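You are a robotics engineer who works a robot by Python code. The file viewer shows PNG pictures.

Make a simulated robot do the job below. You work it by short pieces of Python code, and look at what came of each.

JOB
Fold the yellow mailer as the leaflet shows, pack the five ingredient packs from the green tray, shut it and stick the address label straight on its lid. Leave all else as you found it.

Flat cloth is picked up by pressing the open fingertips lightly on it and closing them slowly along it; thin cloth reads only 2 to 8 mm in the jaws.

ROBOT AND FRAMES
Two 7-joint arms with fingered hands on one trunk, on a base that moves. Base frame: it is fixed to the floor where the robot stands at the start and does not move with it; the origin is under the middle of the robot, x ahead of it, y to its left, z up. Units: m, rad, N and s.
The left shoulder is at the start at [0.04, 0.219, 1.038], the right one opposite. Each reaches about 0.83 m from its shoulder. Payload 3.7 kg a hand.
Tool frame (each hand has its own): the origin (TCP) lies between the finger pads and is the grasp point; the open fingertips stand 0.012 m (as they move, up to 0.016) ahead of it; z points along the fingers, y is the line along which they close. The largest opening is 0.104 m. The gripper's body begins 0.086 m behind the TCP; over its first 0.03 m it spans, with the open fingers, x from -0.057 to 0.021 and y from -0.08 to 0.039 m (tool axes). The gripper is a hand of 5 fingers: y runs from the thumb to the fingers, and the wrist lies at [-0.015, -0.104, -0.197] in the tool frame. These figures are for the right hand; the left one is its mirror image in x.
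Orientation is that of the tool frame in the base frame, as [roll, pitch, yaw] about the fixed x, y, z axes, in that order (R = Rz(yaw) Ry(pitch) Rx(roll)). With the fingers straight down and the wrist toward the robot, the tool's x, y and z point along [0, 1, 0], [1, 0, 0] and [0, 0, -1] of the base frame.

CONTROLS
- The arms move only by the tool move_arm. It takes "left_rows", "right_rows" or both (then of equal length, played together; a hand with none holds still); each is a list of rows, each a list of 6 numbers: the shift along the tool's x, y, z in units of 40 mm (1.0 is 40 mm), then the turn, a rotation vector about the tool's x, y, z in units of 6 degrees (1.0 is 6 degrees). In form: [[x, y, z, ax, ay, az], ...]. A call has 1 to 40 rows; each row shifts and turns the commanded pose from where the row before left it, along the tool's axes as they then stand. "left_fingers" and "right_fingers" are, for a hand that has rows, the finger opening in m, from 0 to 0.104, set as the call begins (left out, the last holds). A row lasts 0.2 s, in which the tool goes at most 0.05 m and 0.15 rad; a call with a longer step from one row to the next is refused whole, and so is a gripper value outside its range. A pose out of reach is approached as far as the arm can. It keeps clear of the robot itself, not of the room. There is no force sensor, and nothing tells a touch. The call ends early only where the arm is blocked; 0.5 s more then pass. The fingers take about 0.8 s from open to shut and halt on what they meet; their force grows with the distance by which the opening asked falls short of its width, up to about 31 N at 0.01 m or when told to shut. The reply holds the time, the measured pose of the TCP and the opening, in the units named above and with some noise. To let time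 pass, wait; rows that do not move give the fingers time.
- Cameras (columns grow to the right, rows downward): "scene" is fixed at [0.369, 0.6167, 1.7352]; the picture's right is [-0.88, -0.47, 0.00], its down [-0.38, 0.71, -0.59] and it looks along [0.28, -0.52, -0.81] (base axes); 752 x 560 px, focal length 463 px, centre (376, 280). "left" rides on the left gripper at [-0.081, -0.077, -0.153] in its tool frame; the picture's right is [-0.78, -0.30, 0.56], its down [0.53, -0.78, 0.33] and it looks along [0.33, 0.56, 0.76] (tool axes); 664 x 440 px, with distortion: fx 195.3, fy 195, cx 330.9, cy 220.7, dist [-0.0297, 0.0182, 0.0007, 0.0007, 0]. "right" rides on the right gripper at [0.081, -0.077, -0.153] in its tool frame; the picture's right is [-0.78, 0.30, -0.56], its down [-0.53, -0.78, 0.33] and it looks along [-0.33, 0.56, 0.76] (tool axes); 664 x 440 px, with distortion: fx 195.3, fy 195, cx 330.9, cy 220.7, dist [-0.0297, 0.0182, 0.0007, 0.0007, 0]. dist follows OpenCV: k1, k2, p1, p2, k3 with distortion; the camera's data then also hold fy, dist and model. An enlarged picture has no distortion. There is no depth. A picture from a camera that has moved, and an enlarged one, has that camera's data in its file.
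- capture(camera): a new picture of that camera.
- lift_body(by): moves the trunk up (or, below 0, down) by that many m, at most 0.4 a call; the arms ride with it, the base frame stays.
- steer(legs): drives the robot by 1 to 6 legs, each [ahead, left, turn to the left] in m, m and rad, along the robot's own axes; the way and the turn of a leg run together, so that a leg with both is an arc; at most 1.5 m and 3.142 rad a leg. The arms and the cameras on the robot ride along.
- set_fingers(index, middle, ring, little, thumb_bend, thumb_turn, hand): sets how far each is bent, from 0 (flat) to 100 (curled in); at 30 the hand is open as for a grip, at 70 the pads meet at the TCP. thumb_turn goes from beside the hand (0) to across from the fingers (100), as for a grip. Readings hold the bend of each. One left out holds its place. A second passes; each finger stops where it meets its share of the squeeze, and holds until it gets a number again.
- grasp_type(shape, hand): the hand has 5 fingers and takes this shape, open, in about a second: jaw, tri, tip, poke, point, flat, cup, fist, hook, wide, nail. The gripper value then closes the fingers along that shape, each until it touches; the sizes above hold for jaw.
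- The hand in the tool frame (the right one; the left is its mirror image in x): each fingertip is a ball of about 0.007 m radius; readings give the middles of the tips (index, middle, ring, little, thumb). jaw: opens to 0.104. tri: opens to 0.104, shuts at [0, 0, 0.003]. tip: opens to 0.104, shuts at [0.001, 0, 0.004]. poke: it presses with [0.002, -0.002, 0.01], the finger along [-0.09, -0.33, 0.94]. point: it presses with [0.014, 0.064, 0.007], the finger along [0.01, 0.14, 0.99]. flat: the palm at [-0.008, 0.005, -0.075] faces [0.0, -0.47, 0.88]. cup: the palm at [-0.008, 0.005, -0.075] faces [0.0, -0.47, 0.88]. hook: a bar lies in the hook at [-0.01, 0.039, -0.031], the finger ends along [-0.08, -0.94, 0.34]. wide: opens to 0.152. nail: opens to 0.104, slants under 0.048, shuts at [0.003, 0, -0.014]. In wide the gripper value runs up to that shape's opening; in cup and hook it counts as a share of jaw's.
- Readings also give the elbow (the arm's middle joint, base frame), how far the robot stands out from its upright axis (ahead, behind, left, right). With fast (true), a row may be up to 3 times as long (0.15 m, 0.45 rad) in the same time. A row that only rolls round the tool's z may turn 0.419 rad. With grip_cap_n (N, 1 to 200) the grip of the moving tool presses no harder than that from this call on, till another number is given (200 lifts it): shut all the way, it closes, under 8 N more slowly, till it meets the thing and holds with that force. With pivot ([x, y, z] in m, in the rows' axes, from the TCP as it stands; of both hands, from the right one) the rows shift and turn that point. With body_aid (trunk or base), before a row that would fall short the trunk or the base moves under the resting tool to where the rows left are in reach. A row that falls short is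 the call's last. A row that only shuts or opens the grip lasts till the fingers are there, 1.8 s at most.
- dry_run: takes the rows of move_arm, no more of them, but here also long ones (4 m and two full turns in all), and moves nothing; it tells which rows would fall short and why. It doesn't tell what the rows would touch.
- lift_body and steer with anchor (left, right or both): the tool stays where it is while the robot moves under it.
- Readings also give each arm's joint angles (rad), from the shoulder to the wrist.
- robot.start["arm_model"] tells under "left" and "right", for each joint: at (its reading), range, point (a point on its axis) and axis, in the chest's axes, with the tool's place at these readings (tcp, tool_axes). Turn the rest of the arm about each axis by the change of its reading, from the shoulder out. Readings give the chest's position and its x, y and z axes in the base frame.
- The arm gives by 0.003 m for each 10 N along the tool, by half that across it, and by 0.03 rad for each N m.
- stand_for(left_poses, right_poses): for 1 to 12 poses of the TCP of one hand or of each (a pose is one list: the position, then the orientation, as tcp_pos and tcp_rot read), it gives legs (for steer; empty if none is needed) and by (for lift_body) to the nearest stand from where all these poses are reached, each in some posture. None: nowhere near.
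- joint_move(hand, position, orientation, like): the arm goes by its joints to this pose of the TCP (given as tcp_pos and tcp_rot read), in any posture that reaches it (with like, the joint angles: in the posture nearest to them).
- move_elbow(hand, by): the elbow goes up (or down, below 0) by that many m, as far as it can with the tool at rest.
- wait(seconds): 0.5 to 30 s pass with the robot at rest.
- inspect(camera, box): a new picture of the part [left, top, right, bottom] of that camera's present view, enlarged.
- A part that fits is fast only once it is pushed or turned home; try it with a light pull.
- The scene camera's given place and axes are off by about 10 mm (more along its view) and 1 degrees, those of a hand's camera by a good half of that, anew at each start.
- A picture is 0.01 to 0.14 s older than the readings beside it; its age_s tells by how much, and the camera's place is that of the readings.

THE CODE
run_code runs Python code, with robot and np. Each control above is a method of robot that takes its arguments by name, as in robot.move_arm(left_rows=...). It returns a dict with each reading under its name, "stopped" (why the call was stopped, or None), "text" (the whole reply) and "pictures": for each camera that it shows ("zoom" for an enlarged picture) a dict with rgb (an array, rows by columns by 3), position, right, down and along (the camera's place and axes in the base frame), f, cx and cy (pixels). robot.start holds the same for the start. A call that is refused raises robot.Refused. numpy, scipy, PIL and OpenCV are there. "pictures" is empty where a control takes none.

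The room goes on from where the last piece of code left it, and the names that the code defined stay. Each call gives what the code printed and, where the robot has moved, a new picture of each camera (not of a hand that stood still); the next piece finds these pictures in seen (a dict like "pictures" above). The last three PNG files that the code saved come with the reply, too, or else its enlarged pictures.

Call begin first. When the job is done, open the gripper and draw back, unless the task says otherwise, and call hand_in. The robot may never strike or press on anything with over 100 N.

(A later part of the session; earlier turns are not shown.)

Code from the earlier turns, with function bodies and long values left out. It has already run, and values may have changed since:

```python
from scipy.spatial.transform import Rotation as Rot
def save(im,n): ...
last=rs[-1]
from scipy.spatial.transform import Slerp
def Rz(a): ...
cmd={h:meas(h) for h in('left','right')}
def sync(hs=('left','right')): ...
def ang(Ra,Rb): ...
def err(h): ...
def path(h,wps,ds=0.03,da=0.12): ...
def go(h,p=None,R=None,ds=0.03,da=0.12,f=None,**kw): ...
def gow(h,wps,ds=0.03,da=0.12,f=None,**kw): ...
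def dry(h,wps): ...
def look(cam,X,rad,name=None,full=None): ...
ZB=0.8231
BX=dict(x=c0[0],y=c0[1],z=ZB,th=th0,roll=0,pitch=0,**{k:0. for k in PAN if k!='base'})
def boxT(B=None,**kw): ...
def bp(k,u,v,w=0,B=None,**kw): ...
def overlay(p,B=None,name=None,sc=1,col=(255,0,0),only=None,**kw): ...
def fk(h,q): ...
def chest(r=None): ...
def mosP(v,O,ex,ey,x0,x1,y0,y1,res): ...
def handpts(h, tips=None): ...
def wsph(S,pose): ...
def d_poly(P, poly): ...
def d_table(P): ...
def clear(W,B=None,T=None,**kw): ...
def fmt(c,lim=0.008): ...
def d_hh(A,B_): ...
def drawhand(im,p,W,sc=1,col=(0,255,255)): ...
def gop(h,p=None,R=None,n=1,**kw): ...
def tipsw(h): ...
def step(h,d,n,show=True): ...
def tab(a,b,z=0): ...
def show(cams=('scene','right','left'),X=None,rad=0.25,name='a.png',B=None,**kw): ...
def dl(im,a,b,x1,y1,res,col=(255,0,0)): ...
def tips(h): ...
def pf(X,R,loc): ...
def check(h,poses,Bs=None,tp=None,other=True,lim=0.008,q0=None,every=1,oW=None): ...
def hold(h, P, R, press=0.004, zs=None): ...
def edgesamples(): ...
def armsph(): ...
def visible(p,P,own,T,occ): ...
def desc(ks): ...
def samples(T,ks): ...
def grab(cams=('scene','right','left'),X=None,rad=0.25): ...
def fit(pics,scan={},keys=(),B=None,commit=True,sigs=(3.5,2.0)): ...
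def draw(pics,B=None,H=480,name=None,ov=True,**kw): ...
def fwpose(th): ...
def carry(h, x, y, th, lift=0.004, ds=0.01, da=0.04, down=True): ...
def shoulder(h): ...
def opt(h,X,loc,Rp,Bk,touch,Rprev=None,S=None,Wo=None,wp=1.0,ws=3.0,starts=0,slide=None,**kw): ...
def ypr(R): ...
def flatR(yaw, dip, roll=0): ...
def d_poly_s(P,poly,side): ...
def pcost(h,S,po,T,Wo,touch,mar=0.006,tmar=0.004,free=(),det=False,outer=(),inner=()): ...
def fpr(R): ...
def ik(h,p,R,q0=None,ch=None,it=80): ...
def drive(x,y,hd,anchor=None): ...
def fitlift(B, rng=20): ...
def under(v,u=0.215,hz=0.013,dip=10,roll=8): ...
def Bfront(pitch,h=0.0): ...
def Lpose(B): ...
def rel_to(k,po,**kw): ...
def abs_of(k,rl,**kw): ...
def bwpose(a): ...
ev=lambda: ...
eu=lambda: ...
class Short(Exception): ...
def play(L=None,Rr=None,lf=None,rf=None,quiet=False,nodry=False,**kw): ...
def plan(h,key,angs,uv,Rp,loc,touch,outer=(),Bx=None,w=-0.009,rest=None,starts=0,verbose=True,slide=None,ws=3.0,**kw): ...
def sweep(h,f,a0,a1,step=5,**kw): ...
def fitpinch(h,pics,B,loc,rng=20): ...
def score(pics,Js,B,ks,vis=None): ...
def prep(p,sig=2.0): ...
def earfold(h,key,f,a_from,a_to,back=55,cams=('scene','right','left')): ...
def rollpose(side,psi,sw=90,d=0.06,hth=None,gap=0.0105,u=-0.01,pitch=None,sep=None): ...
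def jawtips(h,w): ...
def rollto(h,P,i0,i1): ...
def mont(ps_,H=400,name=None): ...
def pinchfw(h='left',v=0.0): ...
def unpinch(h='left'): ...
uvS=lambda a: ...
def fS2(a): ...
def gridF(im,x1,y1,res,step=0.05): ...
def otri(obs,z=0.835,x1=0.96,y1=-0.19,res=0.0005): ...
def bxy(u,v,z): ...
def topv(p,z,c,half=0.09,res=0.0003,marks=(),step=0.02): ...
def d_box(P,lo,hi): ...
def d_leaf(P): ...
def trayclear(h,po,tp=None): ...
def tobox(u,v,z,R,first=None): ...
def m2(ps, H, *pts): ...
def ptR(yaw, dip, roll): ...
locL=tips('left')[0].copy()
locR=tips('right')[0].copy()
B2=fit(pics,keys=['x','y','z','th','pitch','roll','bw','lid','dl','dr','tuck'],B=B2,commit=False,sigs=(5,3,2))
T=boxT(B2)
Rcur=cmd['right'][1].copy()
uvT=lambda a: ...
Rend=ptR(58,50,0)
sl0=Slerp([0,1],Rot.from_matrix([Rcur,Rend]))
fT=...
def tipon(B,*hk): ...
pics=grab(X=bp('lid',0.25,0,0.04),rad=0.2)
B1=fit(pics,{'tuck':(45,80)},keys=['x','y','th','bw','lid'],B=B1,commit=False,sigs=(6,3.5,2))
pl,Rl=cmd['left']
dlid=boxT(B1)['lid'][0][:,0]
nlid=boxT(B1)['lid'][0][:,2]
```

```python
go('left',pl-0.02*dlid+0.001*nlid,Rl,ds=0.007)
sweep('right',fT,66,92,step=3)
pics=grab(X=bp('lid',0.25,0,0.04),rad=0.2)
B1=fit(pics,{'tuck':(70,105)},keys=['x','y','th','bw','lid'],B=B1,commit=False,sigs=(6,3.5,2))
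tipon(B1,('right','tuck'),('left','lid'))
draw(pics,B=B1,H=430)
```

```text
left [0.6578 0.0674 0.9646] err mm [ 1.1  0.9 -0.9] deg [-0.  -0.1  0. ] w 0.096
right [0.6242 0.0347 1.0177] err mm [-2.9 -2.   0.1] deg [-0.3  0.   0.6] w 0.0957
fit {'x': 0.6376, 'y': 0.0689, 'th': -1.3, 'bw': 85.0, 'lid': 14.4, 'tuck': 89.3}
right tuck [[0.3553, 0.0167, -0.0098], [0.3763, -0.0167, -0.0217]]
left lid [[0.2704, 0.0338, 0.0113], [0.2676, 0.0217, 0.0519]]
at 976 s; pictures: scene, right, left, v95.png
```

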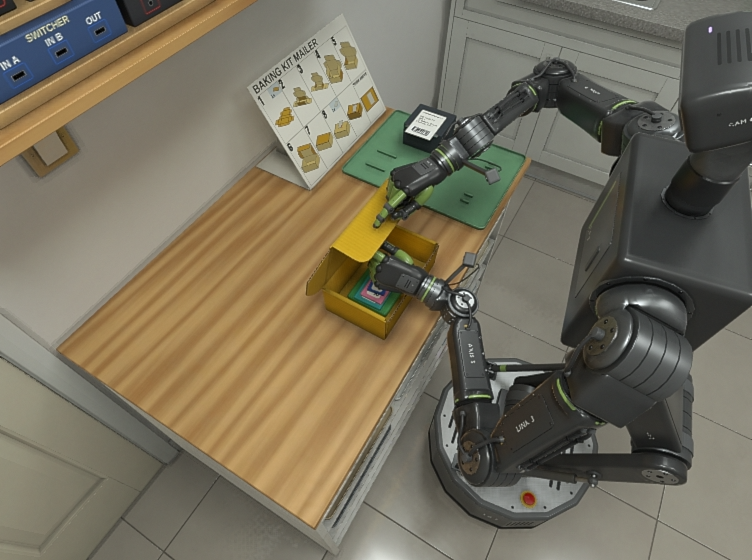

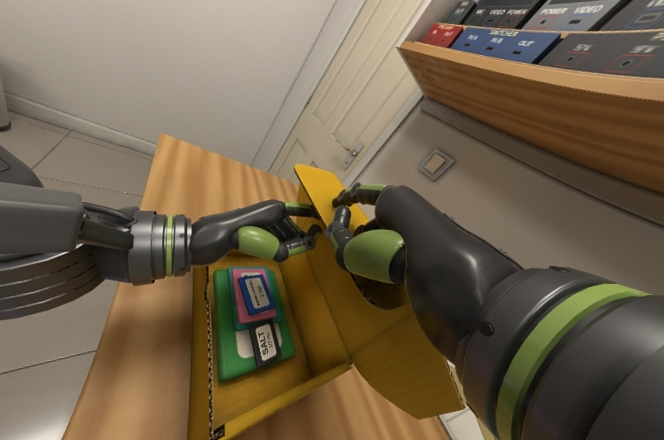

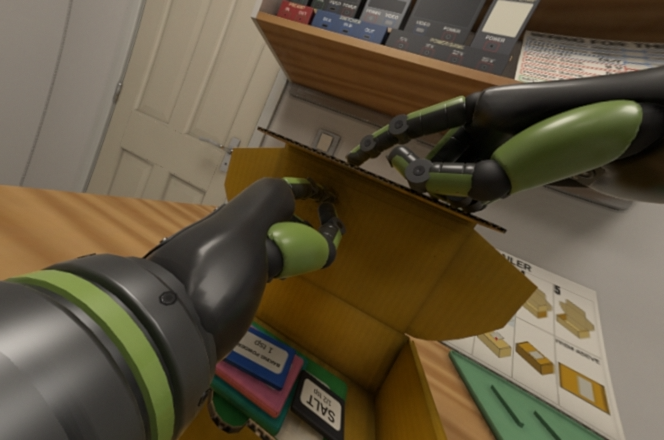

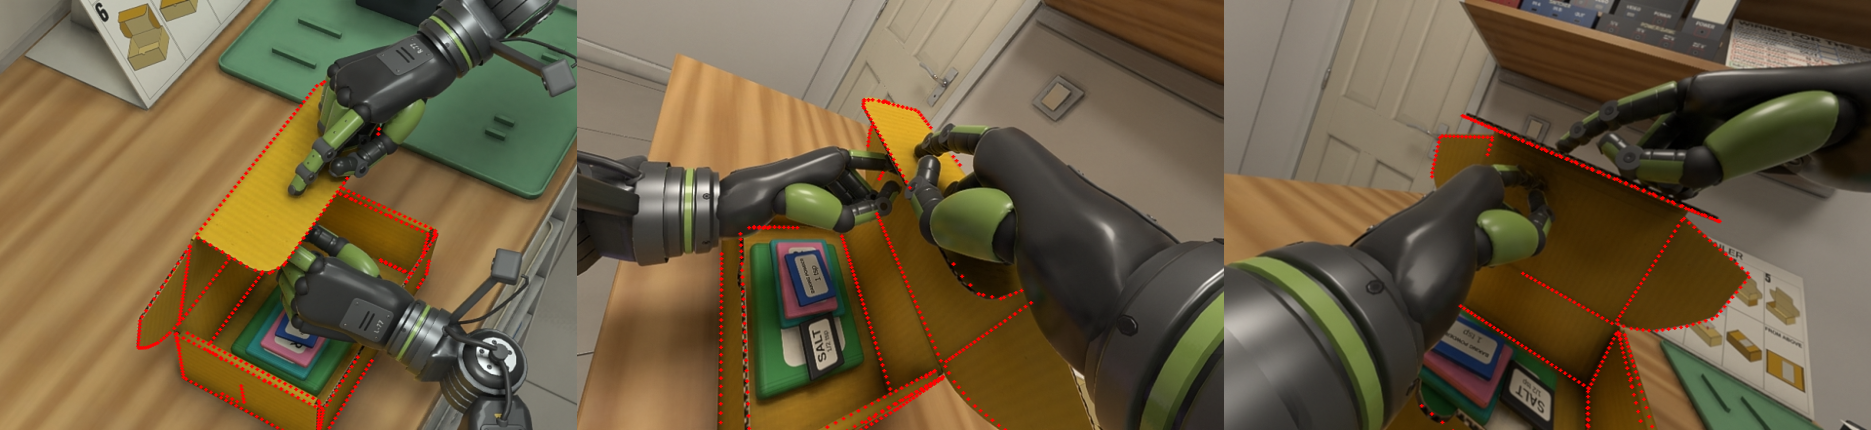

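```python
BX.update(B1)
Rr0=cmd['right'][1]
ps_=[pf(bp('tuck',0.355,0.017,-0.009,lid=14.4-12*min(t,1),tuck=89.3-32*t),Rr0,locR) for t in np.linspace(0,1.5,10)[1:]]
ps_+=[(ps_[-1][0]+[0,0,0.015*i],Rr0) for i in (1,2)]
play(Rr=ps_)
pl,Rl=cmd['left']
gow('left',[(pl+[-0.05,0.02,0.01],Rl),(pl+[-0.10,0.10,0.03],Rl)])
go('right',cmd['right'][0]+[-0.03,-0.17,0.0])
pics=grab(X=bp('lid',0.22,0,0.04),rad=0.22)
B1=fit(pics,{'lid':(-3,16),'tuck':(35,90)},keys=['x','y','th','bw','lid'],B={**BX,'z':ZB,'pitch':0,'roll':0,'lid':3,'tuck':60},commit=False,sigs=(6,3.5,2))
B1=fit(pics,keys=['x','y','th','bw','lid','tuck','dl','dr','fw'],B=B1,commit=False,sigs=(4,2))
B2=fit(pics,keys=['x','y','z','pitch','roll','th','bw','lid','tuck','dl','dr','fw'],B=B1,commit=False,sigs=(4,2))
draw(pics,B=B1,H=430)
```

```text
right [0.6769 0.0345 1.0904] err mm [-2.5  0.1 -1.3] deg [-0.6 -0.   0.4] w 0.0001
left [0.559  0.1684 0.9933] err mm [ 2.3  1.9 -2.2] deg [-0.1 -0.  -0. ] w 0.096
right [ 0.6496 -0.1356  1.0898] err mm [ 0.2 -0.  -1.9] deg [-0.5 -0.   0.4] w 0.0001
fit {'x': 0.6347, 'y': 0.0727, 'th': -1.5, 'bw': 86.3, 'lid': 1.0, 'tuck': 60.9}
fit {'x': 0.6351, 'y': 0.0728, 'th': -1.7, 'bw': 86.2, 'lid': 1.2, 'tuck': 61.0, 'dl': 1.8, 'dr': 3.2, 'fw': 86.0}
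fit {'x': 0.6356, 'y': 0.0727, 'z': 0.8208, 'pitch': -0.1, 'roll': 0.0, 'th': -1.6, 'bw': 85.7, 'lid': 1.6, 'tuck': 59.7, 'dl': 2.1, 'dr': 3.1, 'fw': 87.5}
at 983 s; pictures: scene, right, left, v96.png
```

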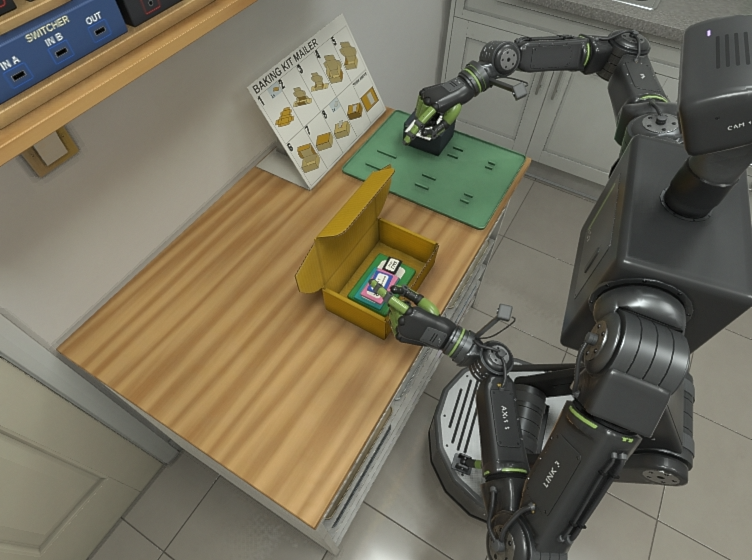

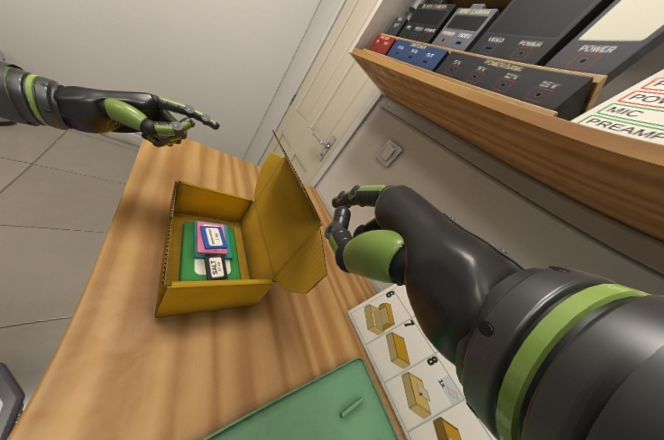

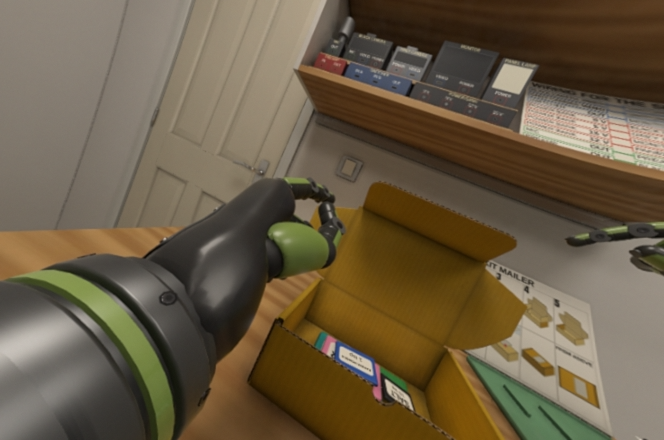

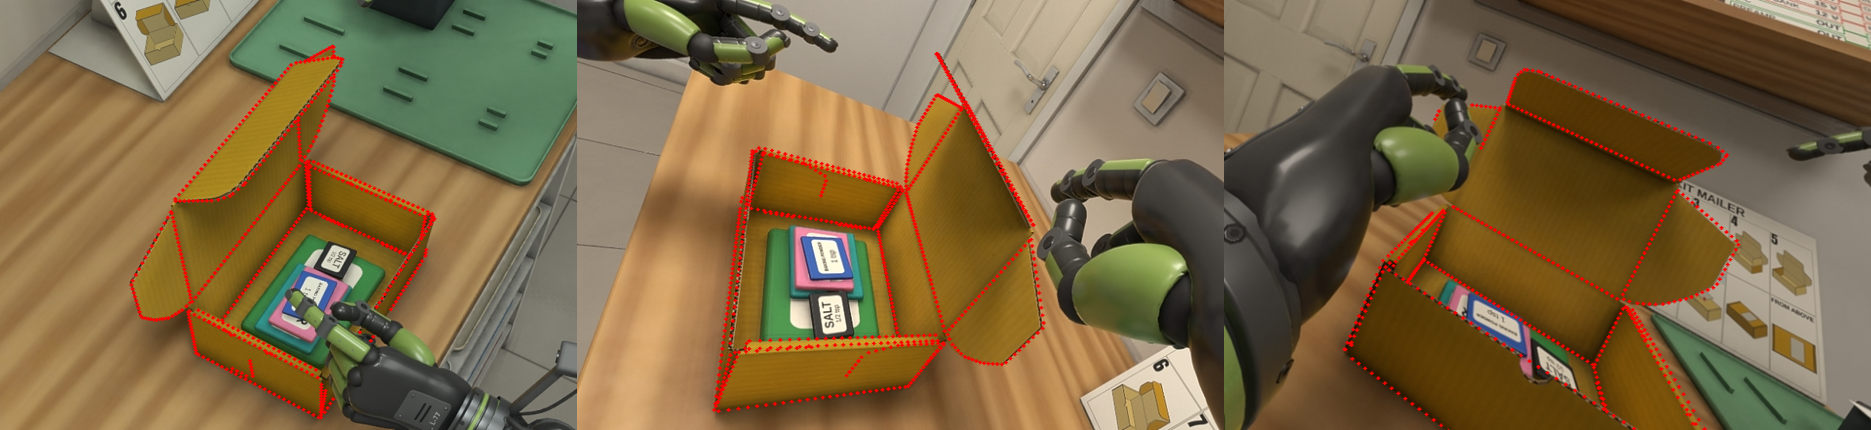

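```python
BX.update(B1)
# top of the stack
ps=[look('scene',bxy(0,0.01,0.86),0.07),look('right',bxy(0,0.01,0.86),0.07)]
save(np.hstack([topv(p,0.859,bxy(0,0.0,0.86),half=0.12,res=0.0004) for p in ps]),'a.png')
Xs=bxy(0.0,0.012,0.859+0.007)
for Rp in (ptR(-45,75,0),ptR(-60,80,0)):
    poH,c=opt('left',Xs,locL,Rp,{**BX,'dr':100},None)
    print(fpr(Rz(-BX['th'])@poH[1]),c);check('left',[poH],other=False,lim=0.025)
uvD=lambda s:(lambda a:(0.224,s*(0.169-0.017*np.clip(a/70,0,1))))
fR=plan('right','dr',[0,15,30,50,70,85,100],uvD(-1),lambda a:ptR(100-0.2*a,60-0.1*a,0),locR,(['dr'],[0]),outer=('dr',),mar=0.004,ws=1.0)
```

```text
[-50.  33.   0.] {}
0 {} [0.608 0.142 0.855] ik 0.0 m 0.10 fw:5.9(14) efl:14.7(2) sl:11.6(3) tl:6.4(3) il:6.8(3) 
[-60.  34.   0.] {}
0 {} [0.619 0.146 0.855] ik 0.1 m 0.25 fw:19.4(14) efl:12.0(14) ebl:21.5(13) sl:12.2(3) tl:7.3(3) il:7.8(3) 
0 [89. 26. 28.] {'dr': 6.6, 'wrist': 1.5} dr:-0.1(0) ik 0.1 m 0.57
15 [88. 20. 21.] {'dr': 3.9} dr:-0.2(0) ik 0.0 m 0.59
30 [87. 14. 14.] {'dr': 1.3} dr:-0.2(0) ik 0.0 m 0.61
50 [88. 12.  7.] {} dr:-0.1(0) ik 0.0 m 0.68
70 [87.  9.  3.] {} dr:0.0(0) ik 0.0 m 0.74
85 [85.  7.  2.] {} dr:0.2(0) ik 0.0 m 0.80
100 [82.  6.  1.] {} dr:0.3(0) ik 0.0 m 0.86
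at 983 s; pictures: a.png
```

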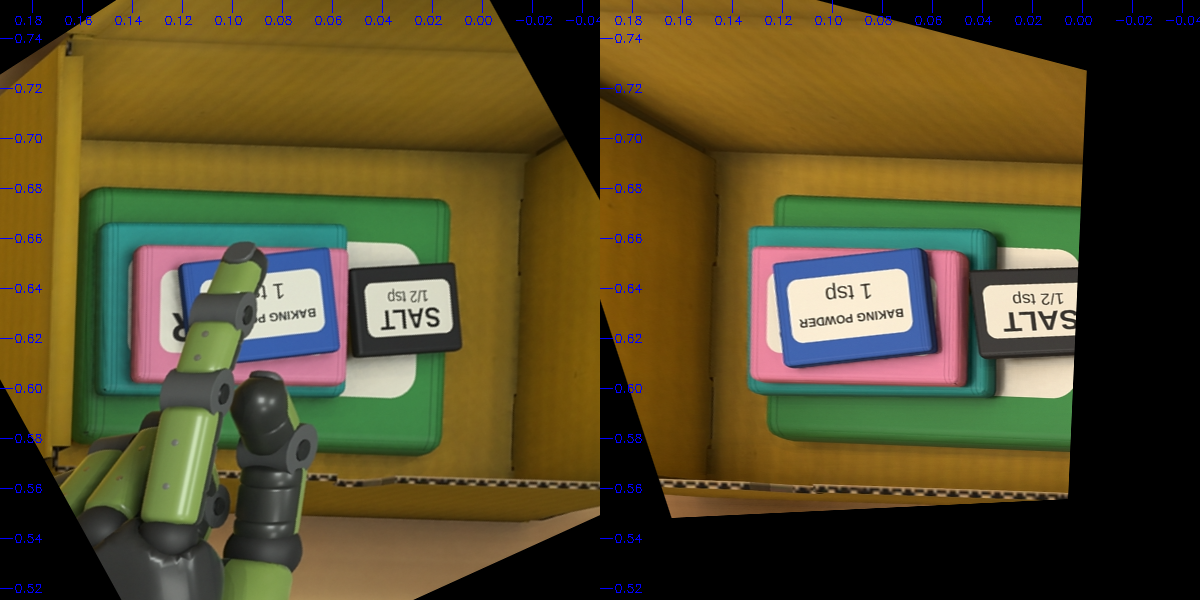

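```python
Xs=bxy(0.0,0.006,0.8605+0.007)
RH=ptR(-62,82,0)
poH=pf(Xs,RH,locL)
wL=[(np.array([0.57,0.20,1.0]),RH),(poH[0]+[-0.015,0,0.085],RH),(poH[0]+[0,0,0.012],RH)]
check('left',path('left',wL),every=2,lim=0.015)
print(dry('left',wL+[poH]).split('\n')[0])
fR=plan('right','dr',[0,15,30,50,70,85,100],uvD(-1),lambda a:ptR(105-0.25*a,55-0.1*a,0),locR,(['dr'],[0]),outer=('dr',),mar=0.004,ws=1.0,verbose=False)
a0=fR(2,dw=-0.015)
wR=[(np.array([0.68,-0.20,1.05]),a0[1]),(a0[0]+[0.005,-0.05,0.03],a0[1]),a0]
check('right',path('right',wR),every=2,lim=0.015)
print(dry('right',wR).split('\n')[0]);print(a0[0],tipsw('right')[0])
```

```text
0 {} [0.558 0.169 0.996] ik 0.0 m 0.17  
2 {} [0.559 0.173 0.996] ik 0.0 m 0.14  
4 {} [0.561 0.177 0.997] ik 0.0 m 0.14  
6 {} [0.563 0.181 0.997] ik 0.0 m 0.17  
8 {} [0.564 0.185 0.998] ik 0.0 m 0.21  
10 {} [0.566 0.19  0.999] ik 0.0 m 0.27  
12 {} [0.568 0.194 0.999] ik 0.0 m 0.00  
14 {} [0.569 0.198 1.   ] ik 0.2 m 0.18  
16 {} [0.582 0.18  0.981] ik 0.0 m 0.35  
18 {} [0.606 0.141 0.944] ik 0.0 m 0.27  
20 {} [0.616 0.141 0.895] ik 0.0 m 0.35  
21 {} [0.621 0.141 0.871] ik 0.0 m 0.36  
every row is in reach
0 {} [ 0.655 -0.148  1.083] ik 0.0 m 0.58  
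2 {} [ 0.668 -0.174  1.067] ik 0.0 m 0.58  
4 {} [ 0.68 -0.2   1.05] ik 0.0 m 0.52  
6 {} [ 0.706 -0.204  1.013] ik 0.0 m 0.46  
8 {} [ 0.733 -0.209  0.977] ik 0.0 m 0.41  
10 {} [ 0.728 -0.159  0.947] ik 0.0 m 0.52  
every row is in reach
[ 0.7276 -0.1586  0.947 ] [ 0.6673 -0.0827  1.1216]
at 983 s; pictures: scene
```

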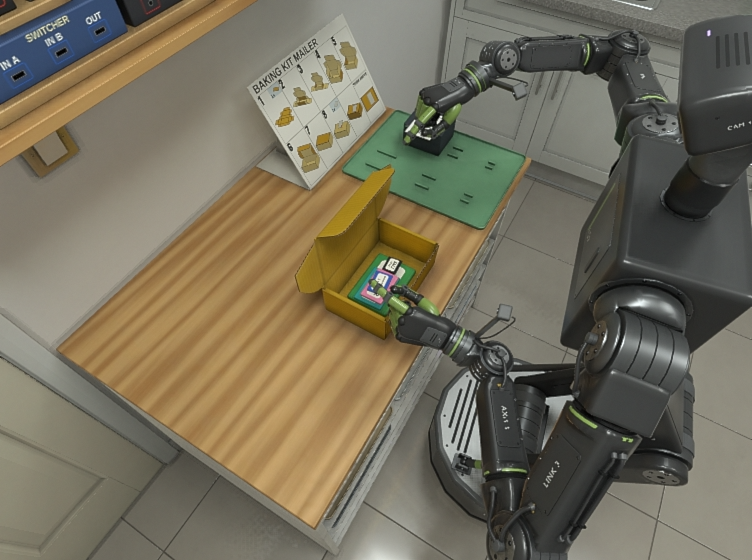

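```python
gow('right',wR)
gow('left',wL)
gop('left',poH[0]+[0,0,0.010],RH)
go('left',cmd['left'][0]+[0,0,-0.0145],RH,ds=0.005)
print(tipsw('left')[0],np.round(last['left_joint angles'],2))
gop('right',*fR(2,dw=-0.005))
print(tipsw('right')[0],bp('dr',0.224,-0.169,-0.009))
```

```text
right [ 0.7251 -0.1576  0.9437] err mm [-2.5  1.  -3.3] deg [-0.6  0.2  0.5] w 0.0001
left [0.6223 0.1408 0.8698] err mm [ 1.8  0.1 -1.3] deg [-0.4 -0.1  0.5] w 0.096
left [0.6199 0.1409 0.8691] err mm [-0.6  0.2  0. ] deg [ 0.2  0.3 -0. ] w 0.096
left [0.6206 0.1412 0.8554] err mm [0.1 0.5 0.8] deg [-0.2  0.1 -0. ] w 0.0
[0.6361 0.0788 0.866 ] [ 1.75  0.63 -2.35  1.78 -0.75  0.16  2.24]
right [ 0.7184 -0.159   0.9489] err mm [ 0.8 -1.1  1.4] deg [ 0.3 -0.   0.1] w 0.0001
[ 0.7277 -0.1     0.9726] [ 0.7208 -0.0992  0.9701]
at 995 s; pictures: scene, right, left
```

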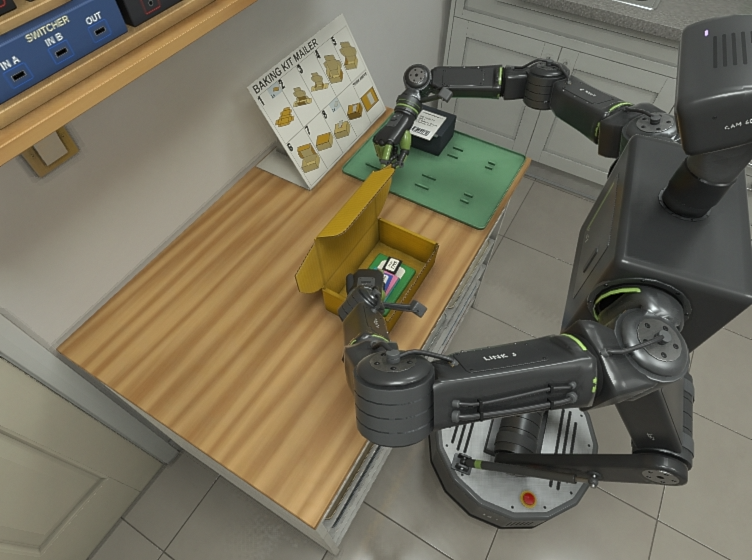

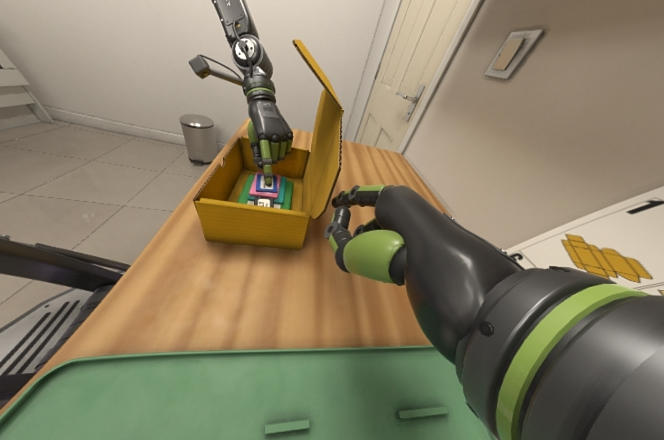

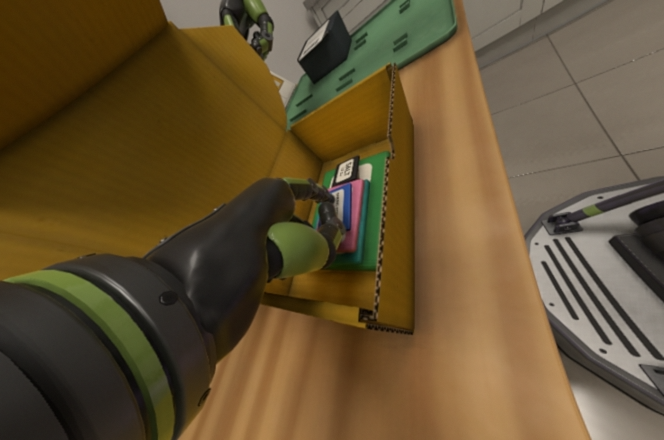

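```python
go('left',cmd['left'][0]+[0,0,-0.003],RH);print(tipsw('left')[0],tips('left')[0])
go('right',*fR(2),quiet=True)
sweep('right',fR,2,45,step=4)
print('left',err('left'),tipsw('left')[0])
pics=grab(X=bp('lid',0.2,-0.03,0.04),rad=0.2)
B1=fit(pics,{'lid':(-3,25),'dr':(5,60)},keys=['x','y','th','bw','lid','tuck'],commit=False,sigs=(6,3.5,2))
tipon(B1,('right','dr'))
draw(pics,B=B1,H=430)
```

```text
left [0.6217 0.1412 0.8555] err mm [1.2 0.5 3.9] deg [-0.5 -0.1 -0.2] w 0.0
[0.6368 0.0799 0.8657] [-0.0135  0.0625 -0.001 ]
right [ 0.694  -0.135   0.9361] err mm [ 3.  -4.   1.5] deg [ 0.1  0.3 -0.6] w 0.0001
left (array([ 0.0009, -0.0015,  0.0043]), array([-0.6912, -0.2784,  0.0193])) [0.6362 0.0783 0.8653]
fit {'x': 0.6343, 'y': 0.0718, 'th': -1.5, 'bw': 86.3, 'lid': 14.9, 'tuck': 59.3, 'dr': 17.5}
right dr [[0.2297, -0.152, -0.0061], [0.236, -0.194, -0.0134]]
at 999 s; pictures: scene, right, v97.png
```

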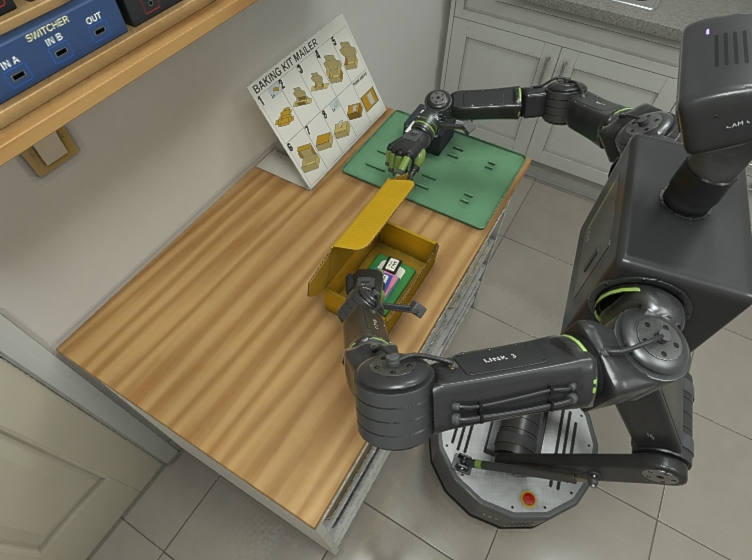

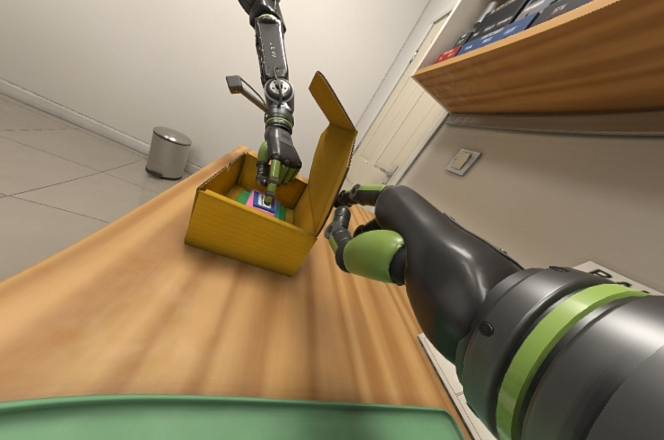

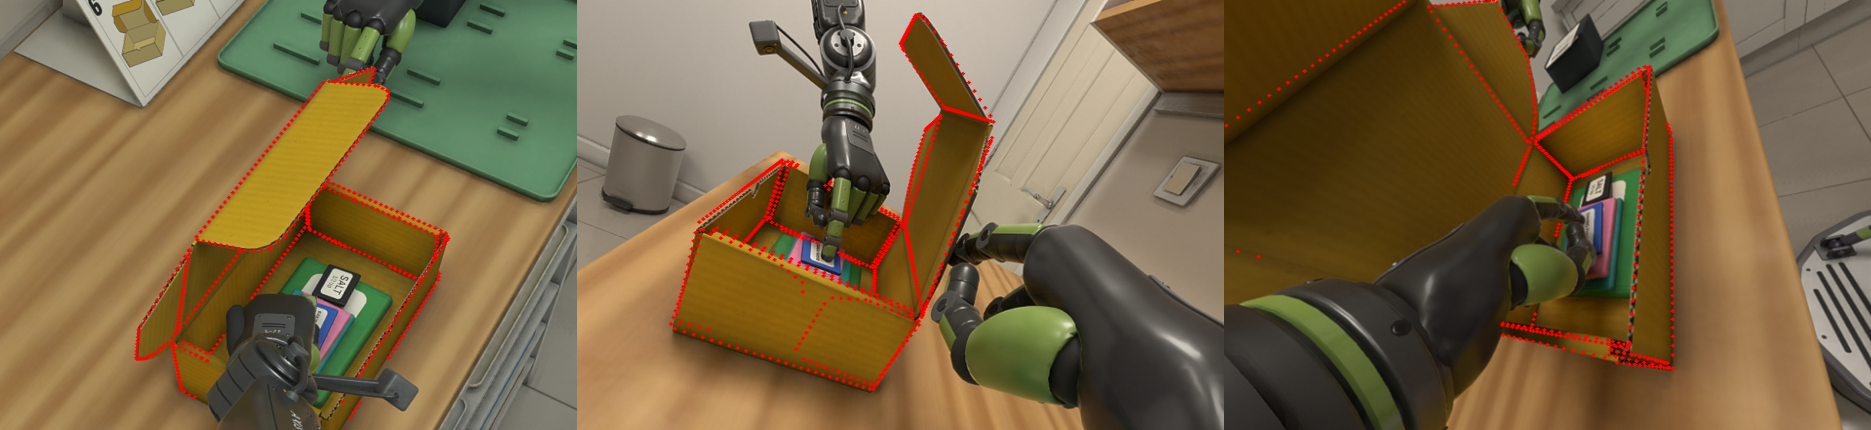

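```python
def plan2(h,key,angs,state,Rp,loc,touch,outer=(),w=-0.009,verbose=True,ws=1.0,Rprev=None,**kw):
    # state(a)->(u,v,dict of angles)
    S=handpts(h);o='left' if h=='right' else 'right';Wo=wsph(handpts(o),cmd[o]) if kw.pop('hh',True) else None;out=[];q=None
    for a in angs:
        u,v,d=state(a);Bq={**BX,**d};X=bp(key,u,v,w,B=Bq)
        po,c_=opt(h,X,loc,Rp(a) if callable(Rp) else Rp,Bq,touch,Rprev=Rprev,S=S,Wo=Wo,outer=outer,ws=ws,**kw);Rprev=po[1]
        q,n,m,el=ik(h,*po,q)
        if verbose: print(a,{k:round(x,1) for k,x in d.items()},X.round(3),fpr(Rz(-BX['th'])@po[1]),c_,fmt(clear(wsph(S,po),Bq),0.005),'ik %.1f m %.2f'%(n*1000,m))
        out.append(Rprev)
    sl_=Slerp(list(angs),Rot.from_matrix(out))
    def f(a,dw=0):
        u,v,d=state(a);return pf(bp(key,u,v,w+dw,B={**BX,**d}),sl_(np.clip(a,angs[0],angs[-1])).as_matrix(),loc)
    return f
BX.update(x=B1['x'],y=B1['y'],th=B1['th'])
def stR(a):
    u=np.interp(a,[17.5,30,60,95],[0.2297,0.215,0.215,0.222]);v=np.interp(a,[17.5,30,60,95],[0.152,0.163,0.162,0.158]);L=np.interp(a,[17.5,30,45,60,75,95],[14.9,15,13,10,7,4])
    return u,-v,{'lid':L,'dr':a}
Rc0=cmd['right'][1]
fR=plan2('right','dr',[17.5,30,45,60,75,95,105],stR,lambda a:ptR(102-0.25*a,55-0.1*a,0),locR,(['dr'],[0]),outer=('dr',),mar=0.004,Rprev=Rc0,ws=2.0)
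print(fR(17.5)[0]-cmd['right'][0],ang(fR(17.5)[1],Rc0))
sweep('right',fR,17.5,30,step=2)
sweep('right',fR,30,52,step=3)
pics=grab(X=bp('lid',0.2,-0.03,0.04),rad=0.2)
B1=fit(pics,{'lid':(3,28),'dr':(25,70)},keys=['x','y','th','bw','lid','tuck'],B=B1,commit=False,sigs=(6,3.5,2))
tipon(B1,('right','dr'))
draw(pics,B=B1,H=430)
```

```text
17.5 {'lid': np.float64(14.9), 'dr': 17.5} [ 0.694 -0.083  0.974] [88. 11.  9.] {'dr': 4.6} dr:-1.0(0) ik 0.1 m 0.53
30 {'lid': np.float64(15.0), 'dr': 30} [ 0.683 -0.09   0.957] [87. 11.  7.] {'dr': 2.3} dr:-1.3(0) ik 0.1 m 0.61
45 {'lid': np.float64(13.0), 'dr': 45} [ 0.673 -0.083  0.956] [87.  9.  5.] {'dr': 1.5} dr:-1.5(0) ik 0.0 m 0.67
60 {'lid': np.float64(10.0), 'dr': 60} [ 0.666 -0.073  0.957] [86.  6.  4.] {'dr': 1.8} dr:-1.6(0) ik 0.0 m 0.73
75 {'lid': np.float64(7.0), 'dr': 75} [ 0.663 -0.061  0.962] [85.  5.  2.] {'dr': 1.8} dr:-1.7(0) ik 0.0 m 0.79
95 {'lid': np.float64(4.0), 'dr': 95} [ 0.664 -0.044  0.968] [84.  3.  2.] {'dr': 1.5} dr:-1.5(0) ik 0.0 m 0.85
105 {'lid': np.float64(4.0), 'dr': 105} [ 0.665 -0.035  0.968] [82.  1.  1.] {'dr': 1.2} dr:-1.4(0) ik 0.0 m 0.87
[ 0.0067 -0.0046  0.0041] 0.04266081515525642
right [ 0.6883 -0.1463  0.9224] err mm [ 2.2 -3.6  1.3] deg [ 0.1 -0.  -0.3] w 0.0001
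right [ 0.6768 -0.1345  0.9189] err mm [ 2.1 -5.1  0.8] deg [0.1 0.4 0. ] w 0.0001
fit {'x': 0.6349, 'y': 0.0719, 'th': -1.5, 'bw': 86.8, 'lid': 17.7, 'tuck': 57.6, 'dr': 39.9}
right dr [[0.2189, -0.1609, -0.0081], [0.2245, -0.1957, -0.0307]]
at 1003 s; pictures: scene, right, left, v98.png
```

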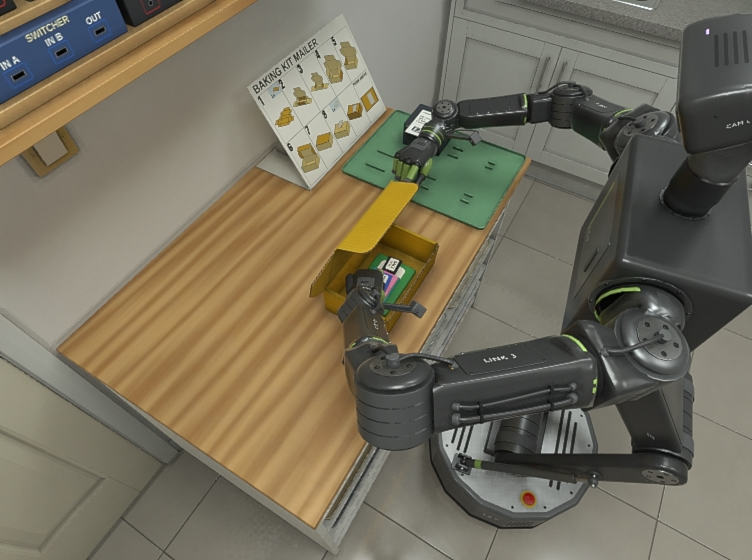

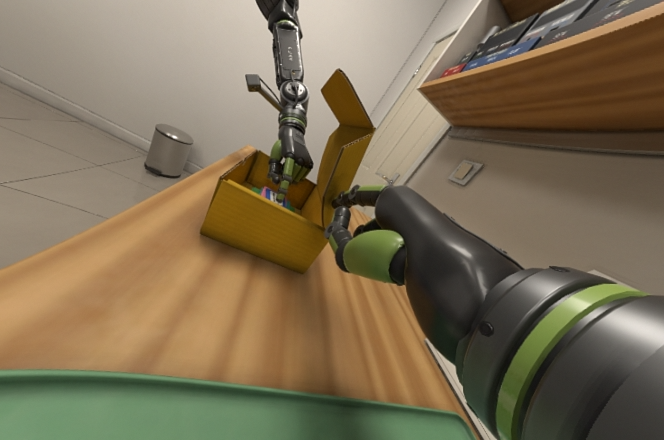

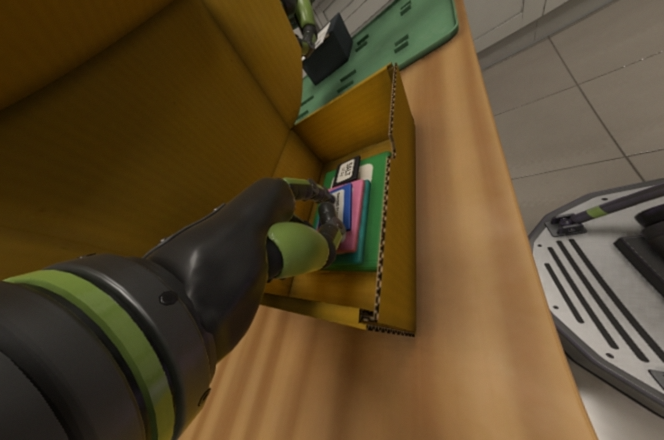

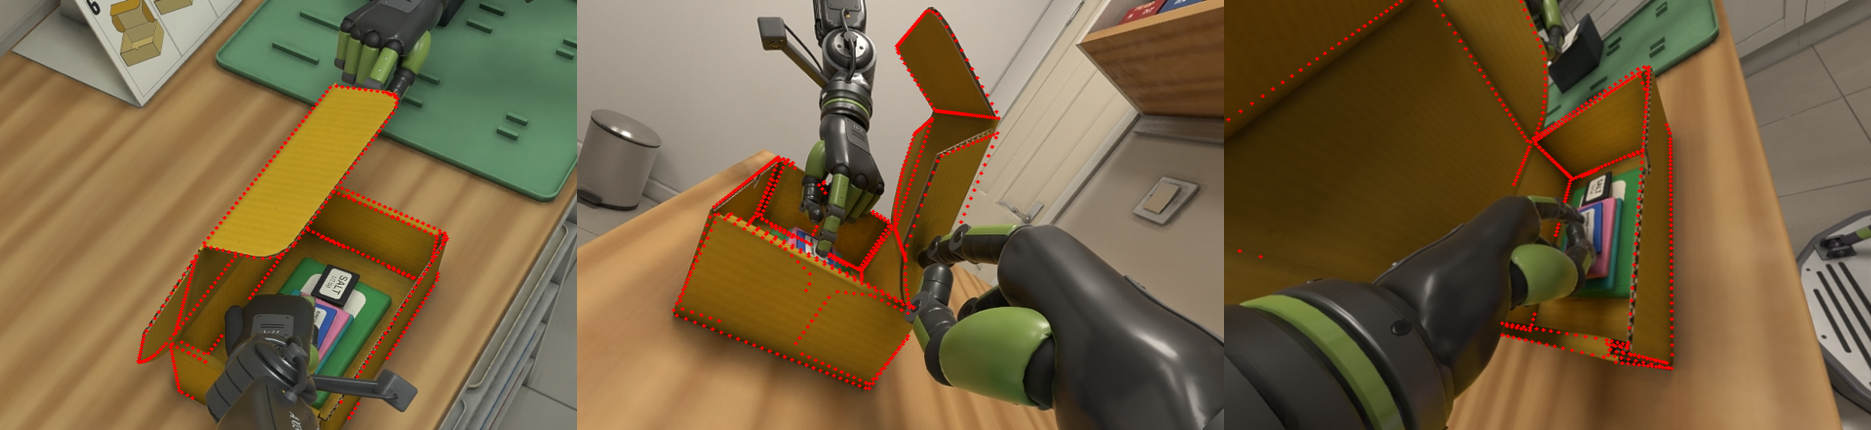

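```python
sweep('right',fR,52,85,step=3)
pics=grab(X=bp('lid',0.2,-0.03,0.04),rad=0.2)
B1=fit(pics,{'lid':(0,24),'dr':(55,100)},keys=['x','y','th','bw','lid','tuck'],B={**B1,'dr':75},commit=False,sigs=(6,3.5,2))
tipon(B1,('right','dr'))
draw(pics,B=B1,H=430)
```

```text
right [ 0.6699 -0.106   0.9234] err mm [ 0.9 -5.1 -0.8] deg [0.  0.2 0.2] w 0.0958
fit {'x': 0.6349, 'y': 0.0719, 'th': -1.5, 'bw': 87.0, 'lid': 9.7, 'tuck': 57.6, 'dr': 84.5}
right dr [[0.2229, -0.1534, -0.014], [0.2249, -0.1646, -0.0543]]
at 1006 s; pictures: scene, right, v99.png
```

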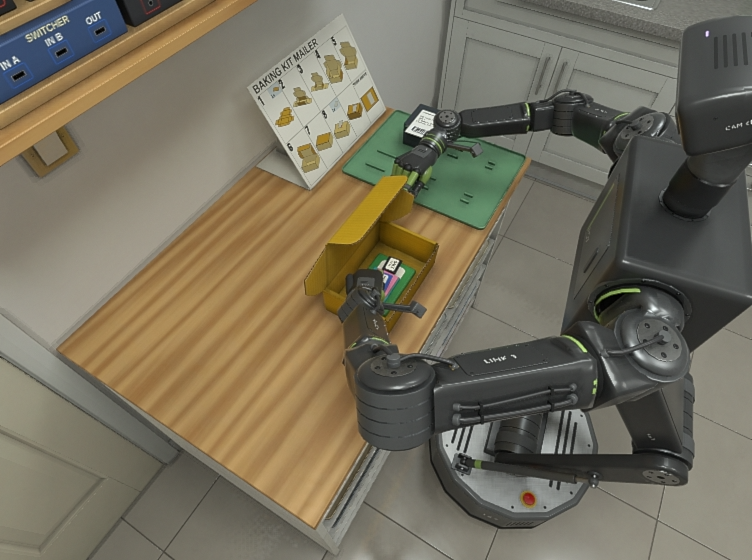

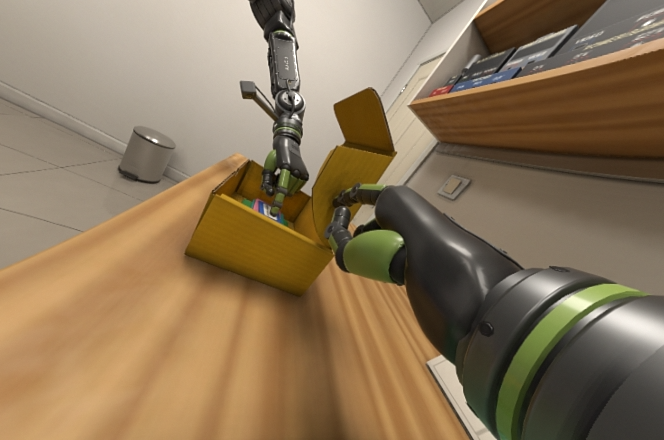

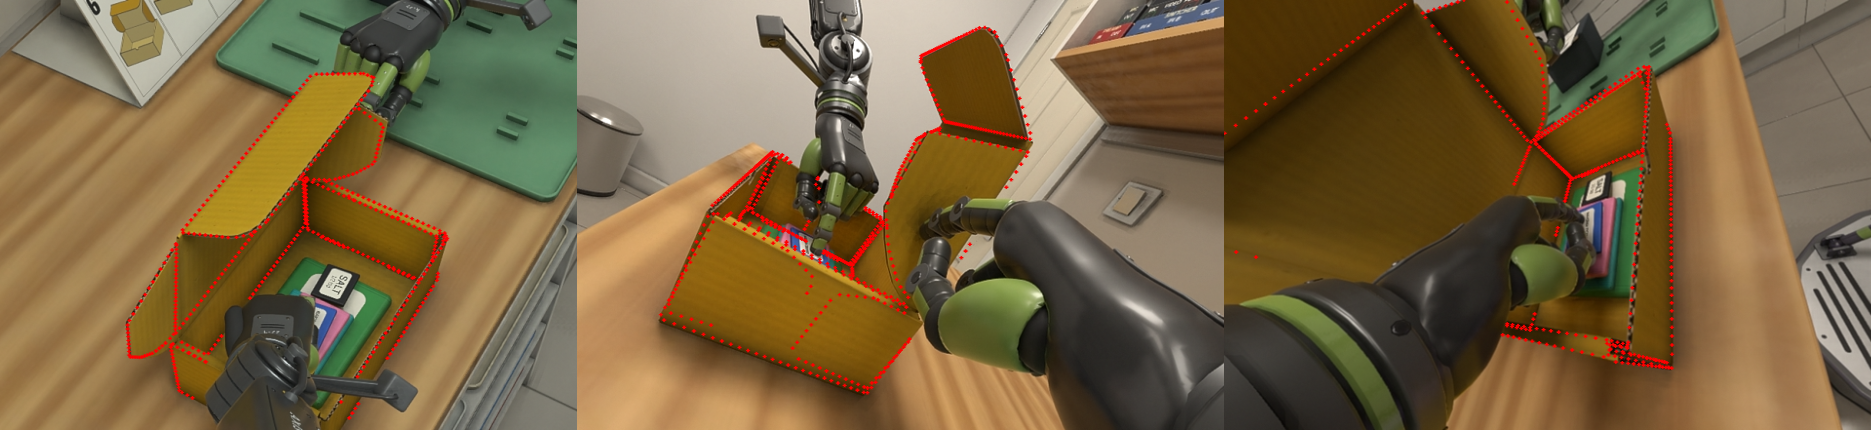

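```python
sweep('right',fR,85,96,step=3)
pics=grab(X=bp('lid',0.22,-0.09,0.04),rad=0.12)
B1=fit(pics,{'dr':(75,105)},keys=['lid'],B={**B1,'dr':90,'lid':7},commit=False,sigs=(4,2))
tipon(B1,('right','dr'))
draw(pics,B=B1,H=430)
p0,Rc0=cmd['right']
play(Rr=[(fR(a)[0]+fR(a)[1]@locR-Rc0@locR,Rc0) for a in (90,84,78,72,66,60)])
go('right',cmd['right'][0]-0.04*ev(),ds=0.01)
pics=grab(X=bp('lid',0.2,-0.03,0.04),rad=0.2)
B1=fit(pics,{'lid':(-2,12),'dr':(40,85)},keys=['x','y','th','bw','lid','tuck'],B={**B1,'dr':62,'lid':3,'tuck':60},commit=False,sigs=(6,3.5,2))
draw(pics,B=B1,H=430)
```

```text
right [ 0.6712 -0.0958  0.9275] err mm [ 1.3 -4.8  0.9] deg [ 0.1 -0.2 -0. ] w 0.0
fit {'lid': 7.3, 'dr': 105.0}
right dr [[0.226, -0.149, -0.0193], [0.2267, -0.1466, -0.0611]]
right [ 0.6725 -0.1252  0.9157] err mm [ 1.  -4.3  0.6] deg [ 0.1 -0.1 -0.1] w 0.096
right [ 0.6737 -0.1633  0.916 ] err mm [ 3.3 -2.4  0.9] deg [ 0.1 -0.1 -0.1] w 0.096
fit {'x': 0.6351, 'y': 0.0718, 'th': -1.4, 'bw': 87.8, 'lid': 8.2, 'tuck': 58.7, 'dr': 65.9}
at 1011 s; pictures: scene, right, left, v100.png, v101.png
```

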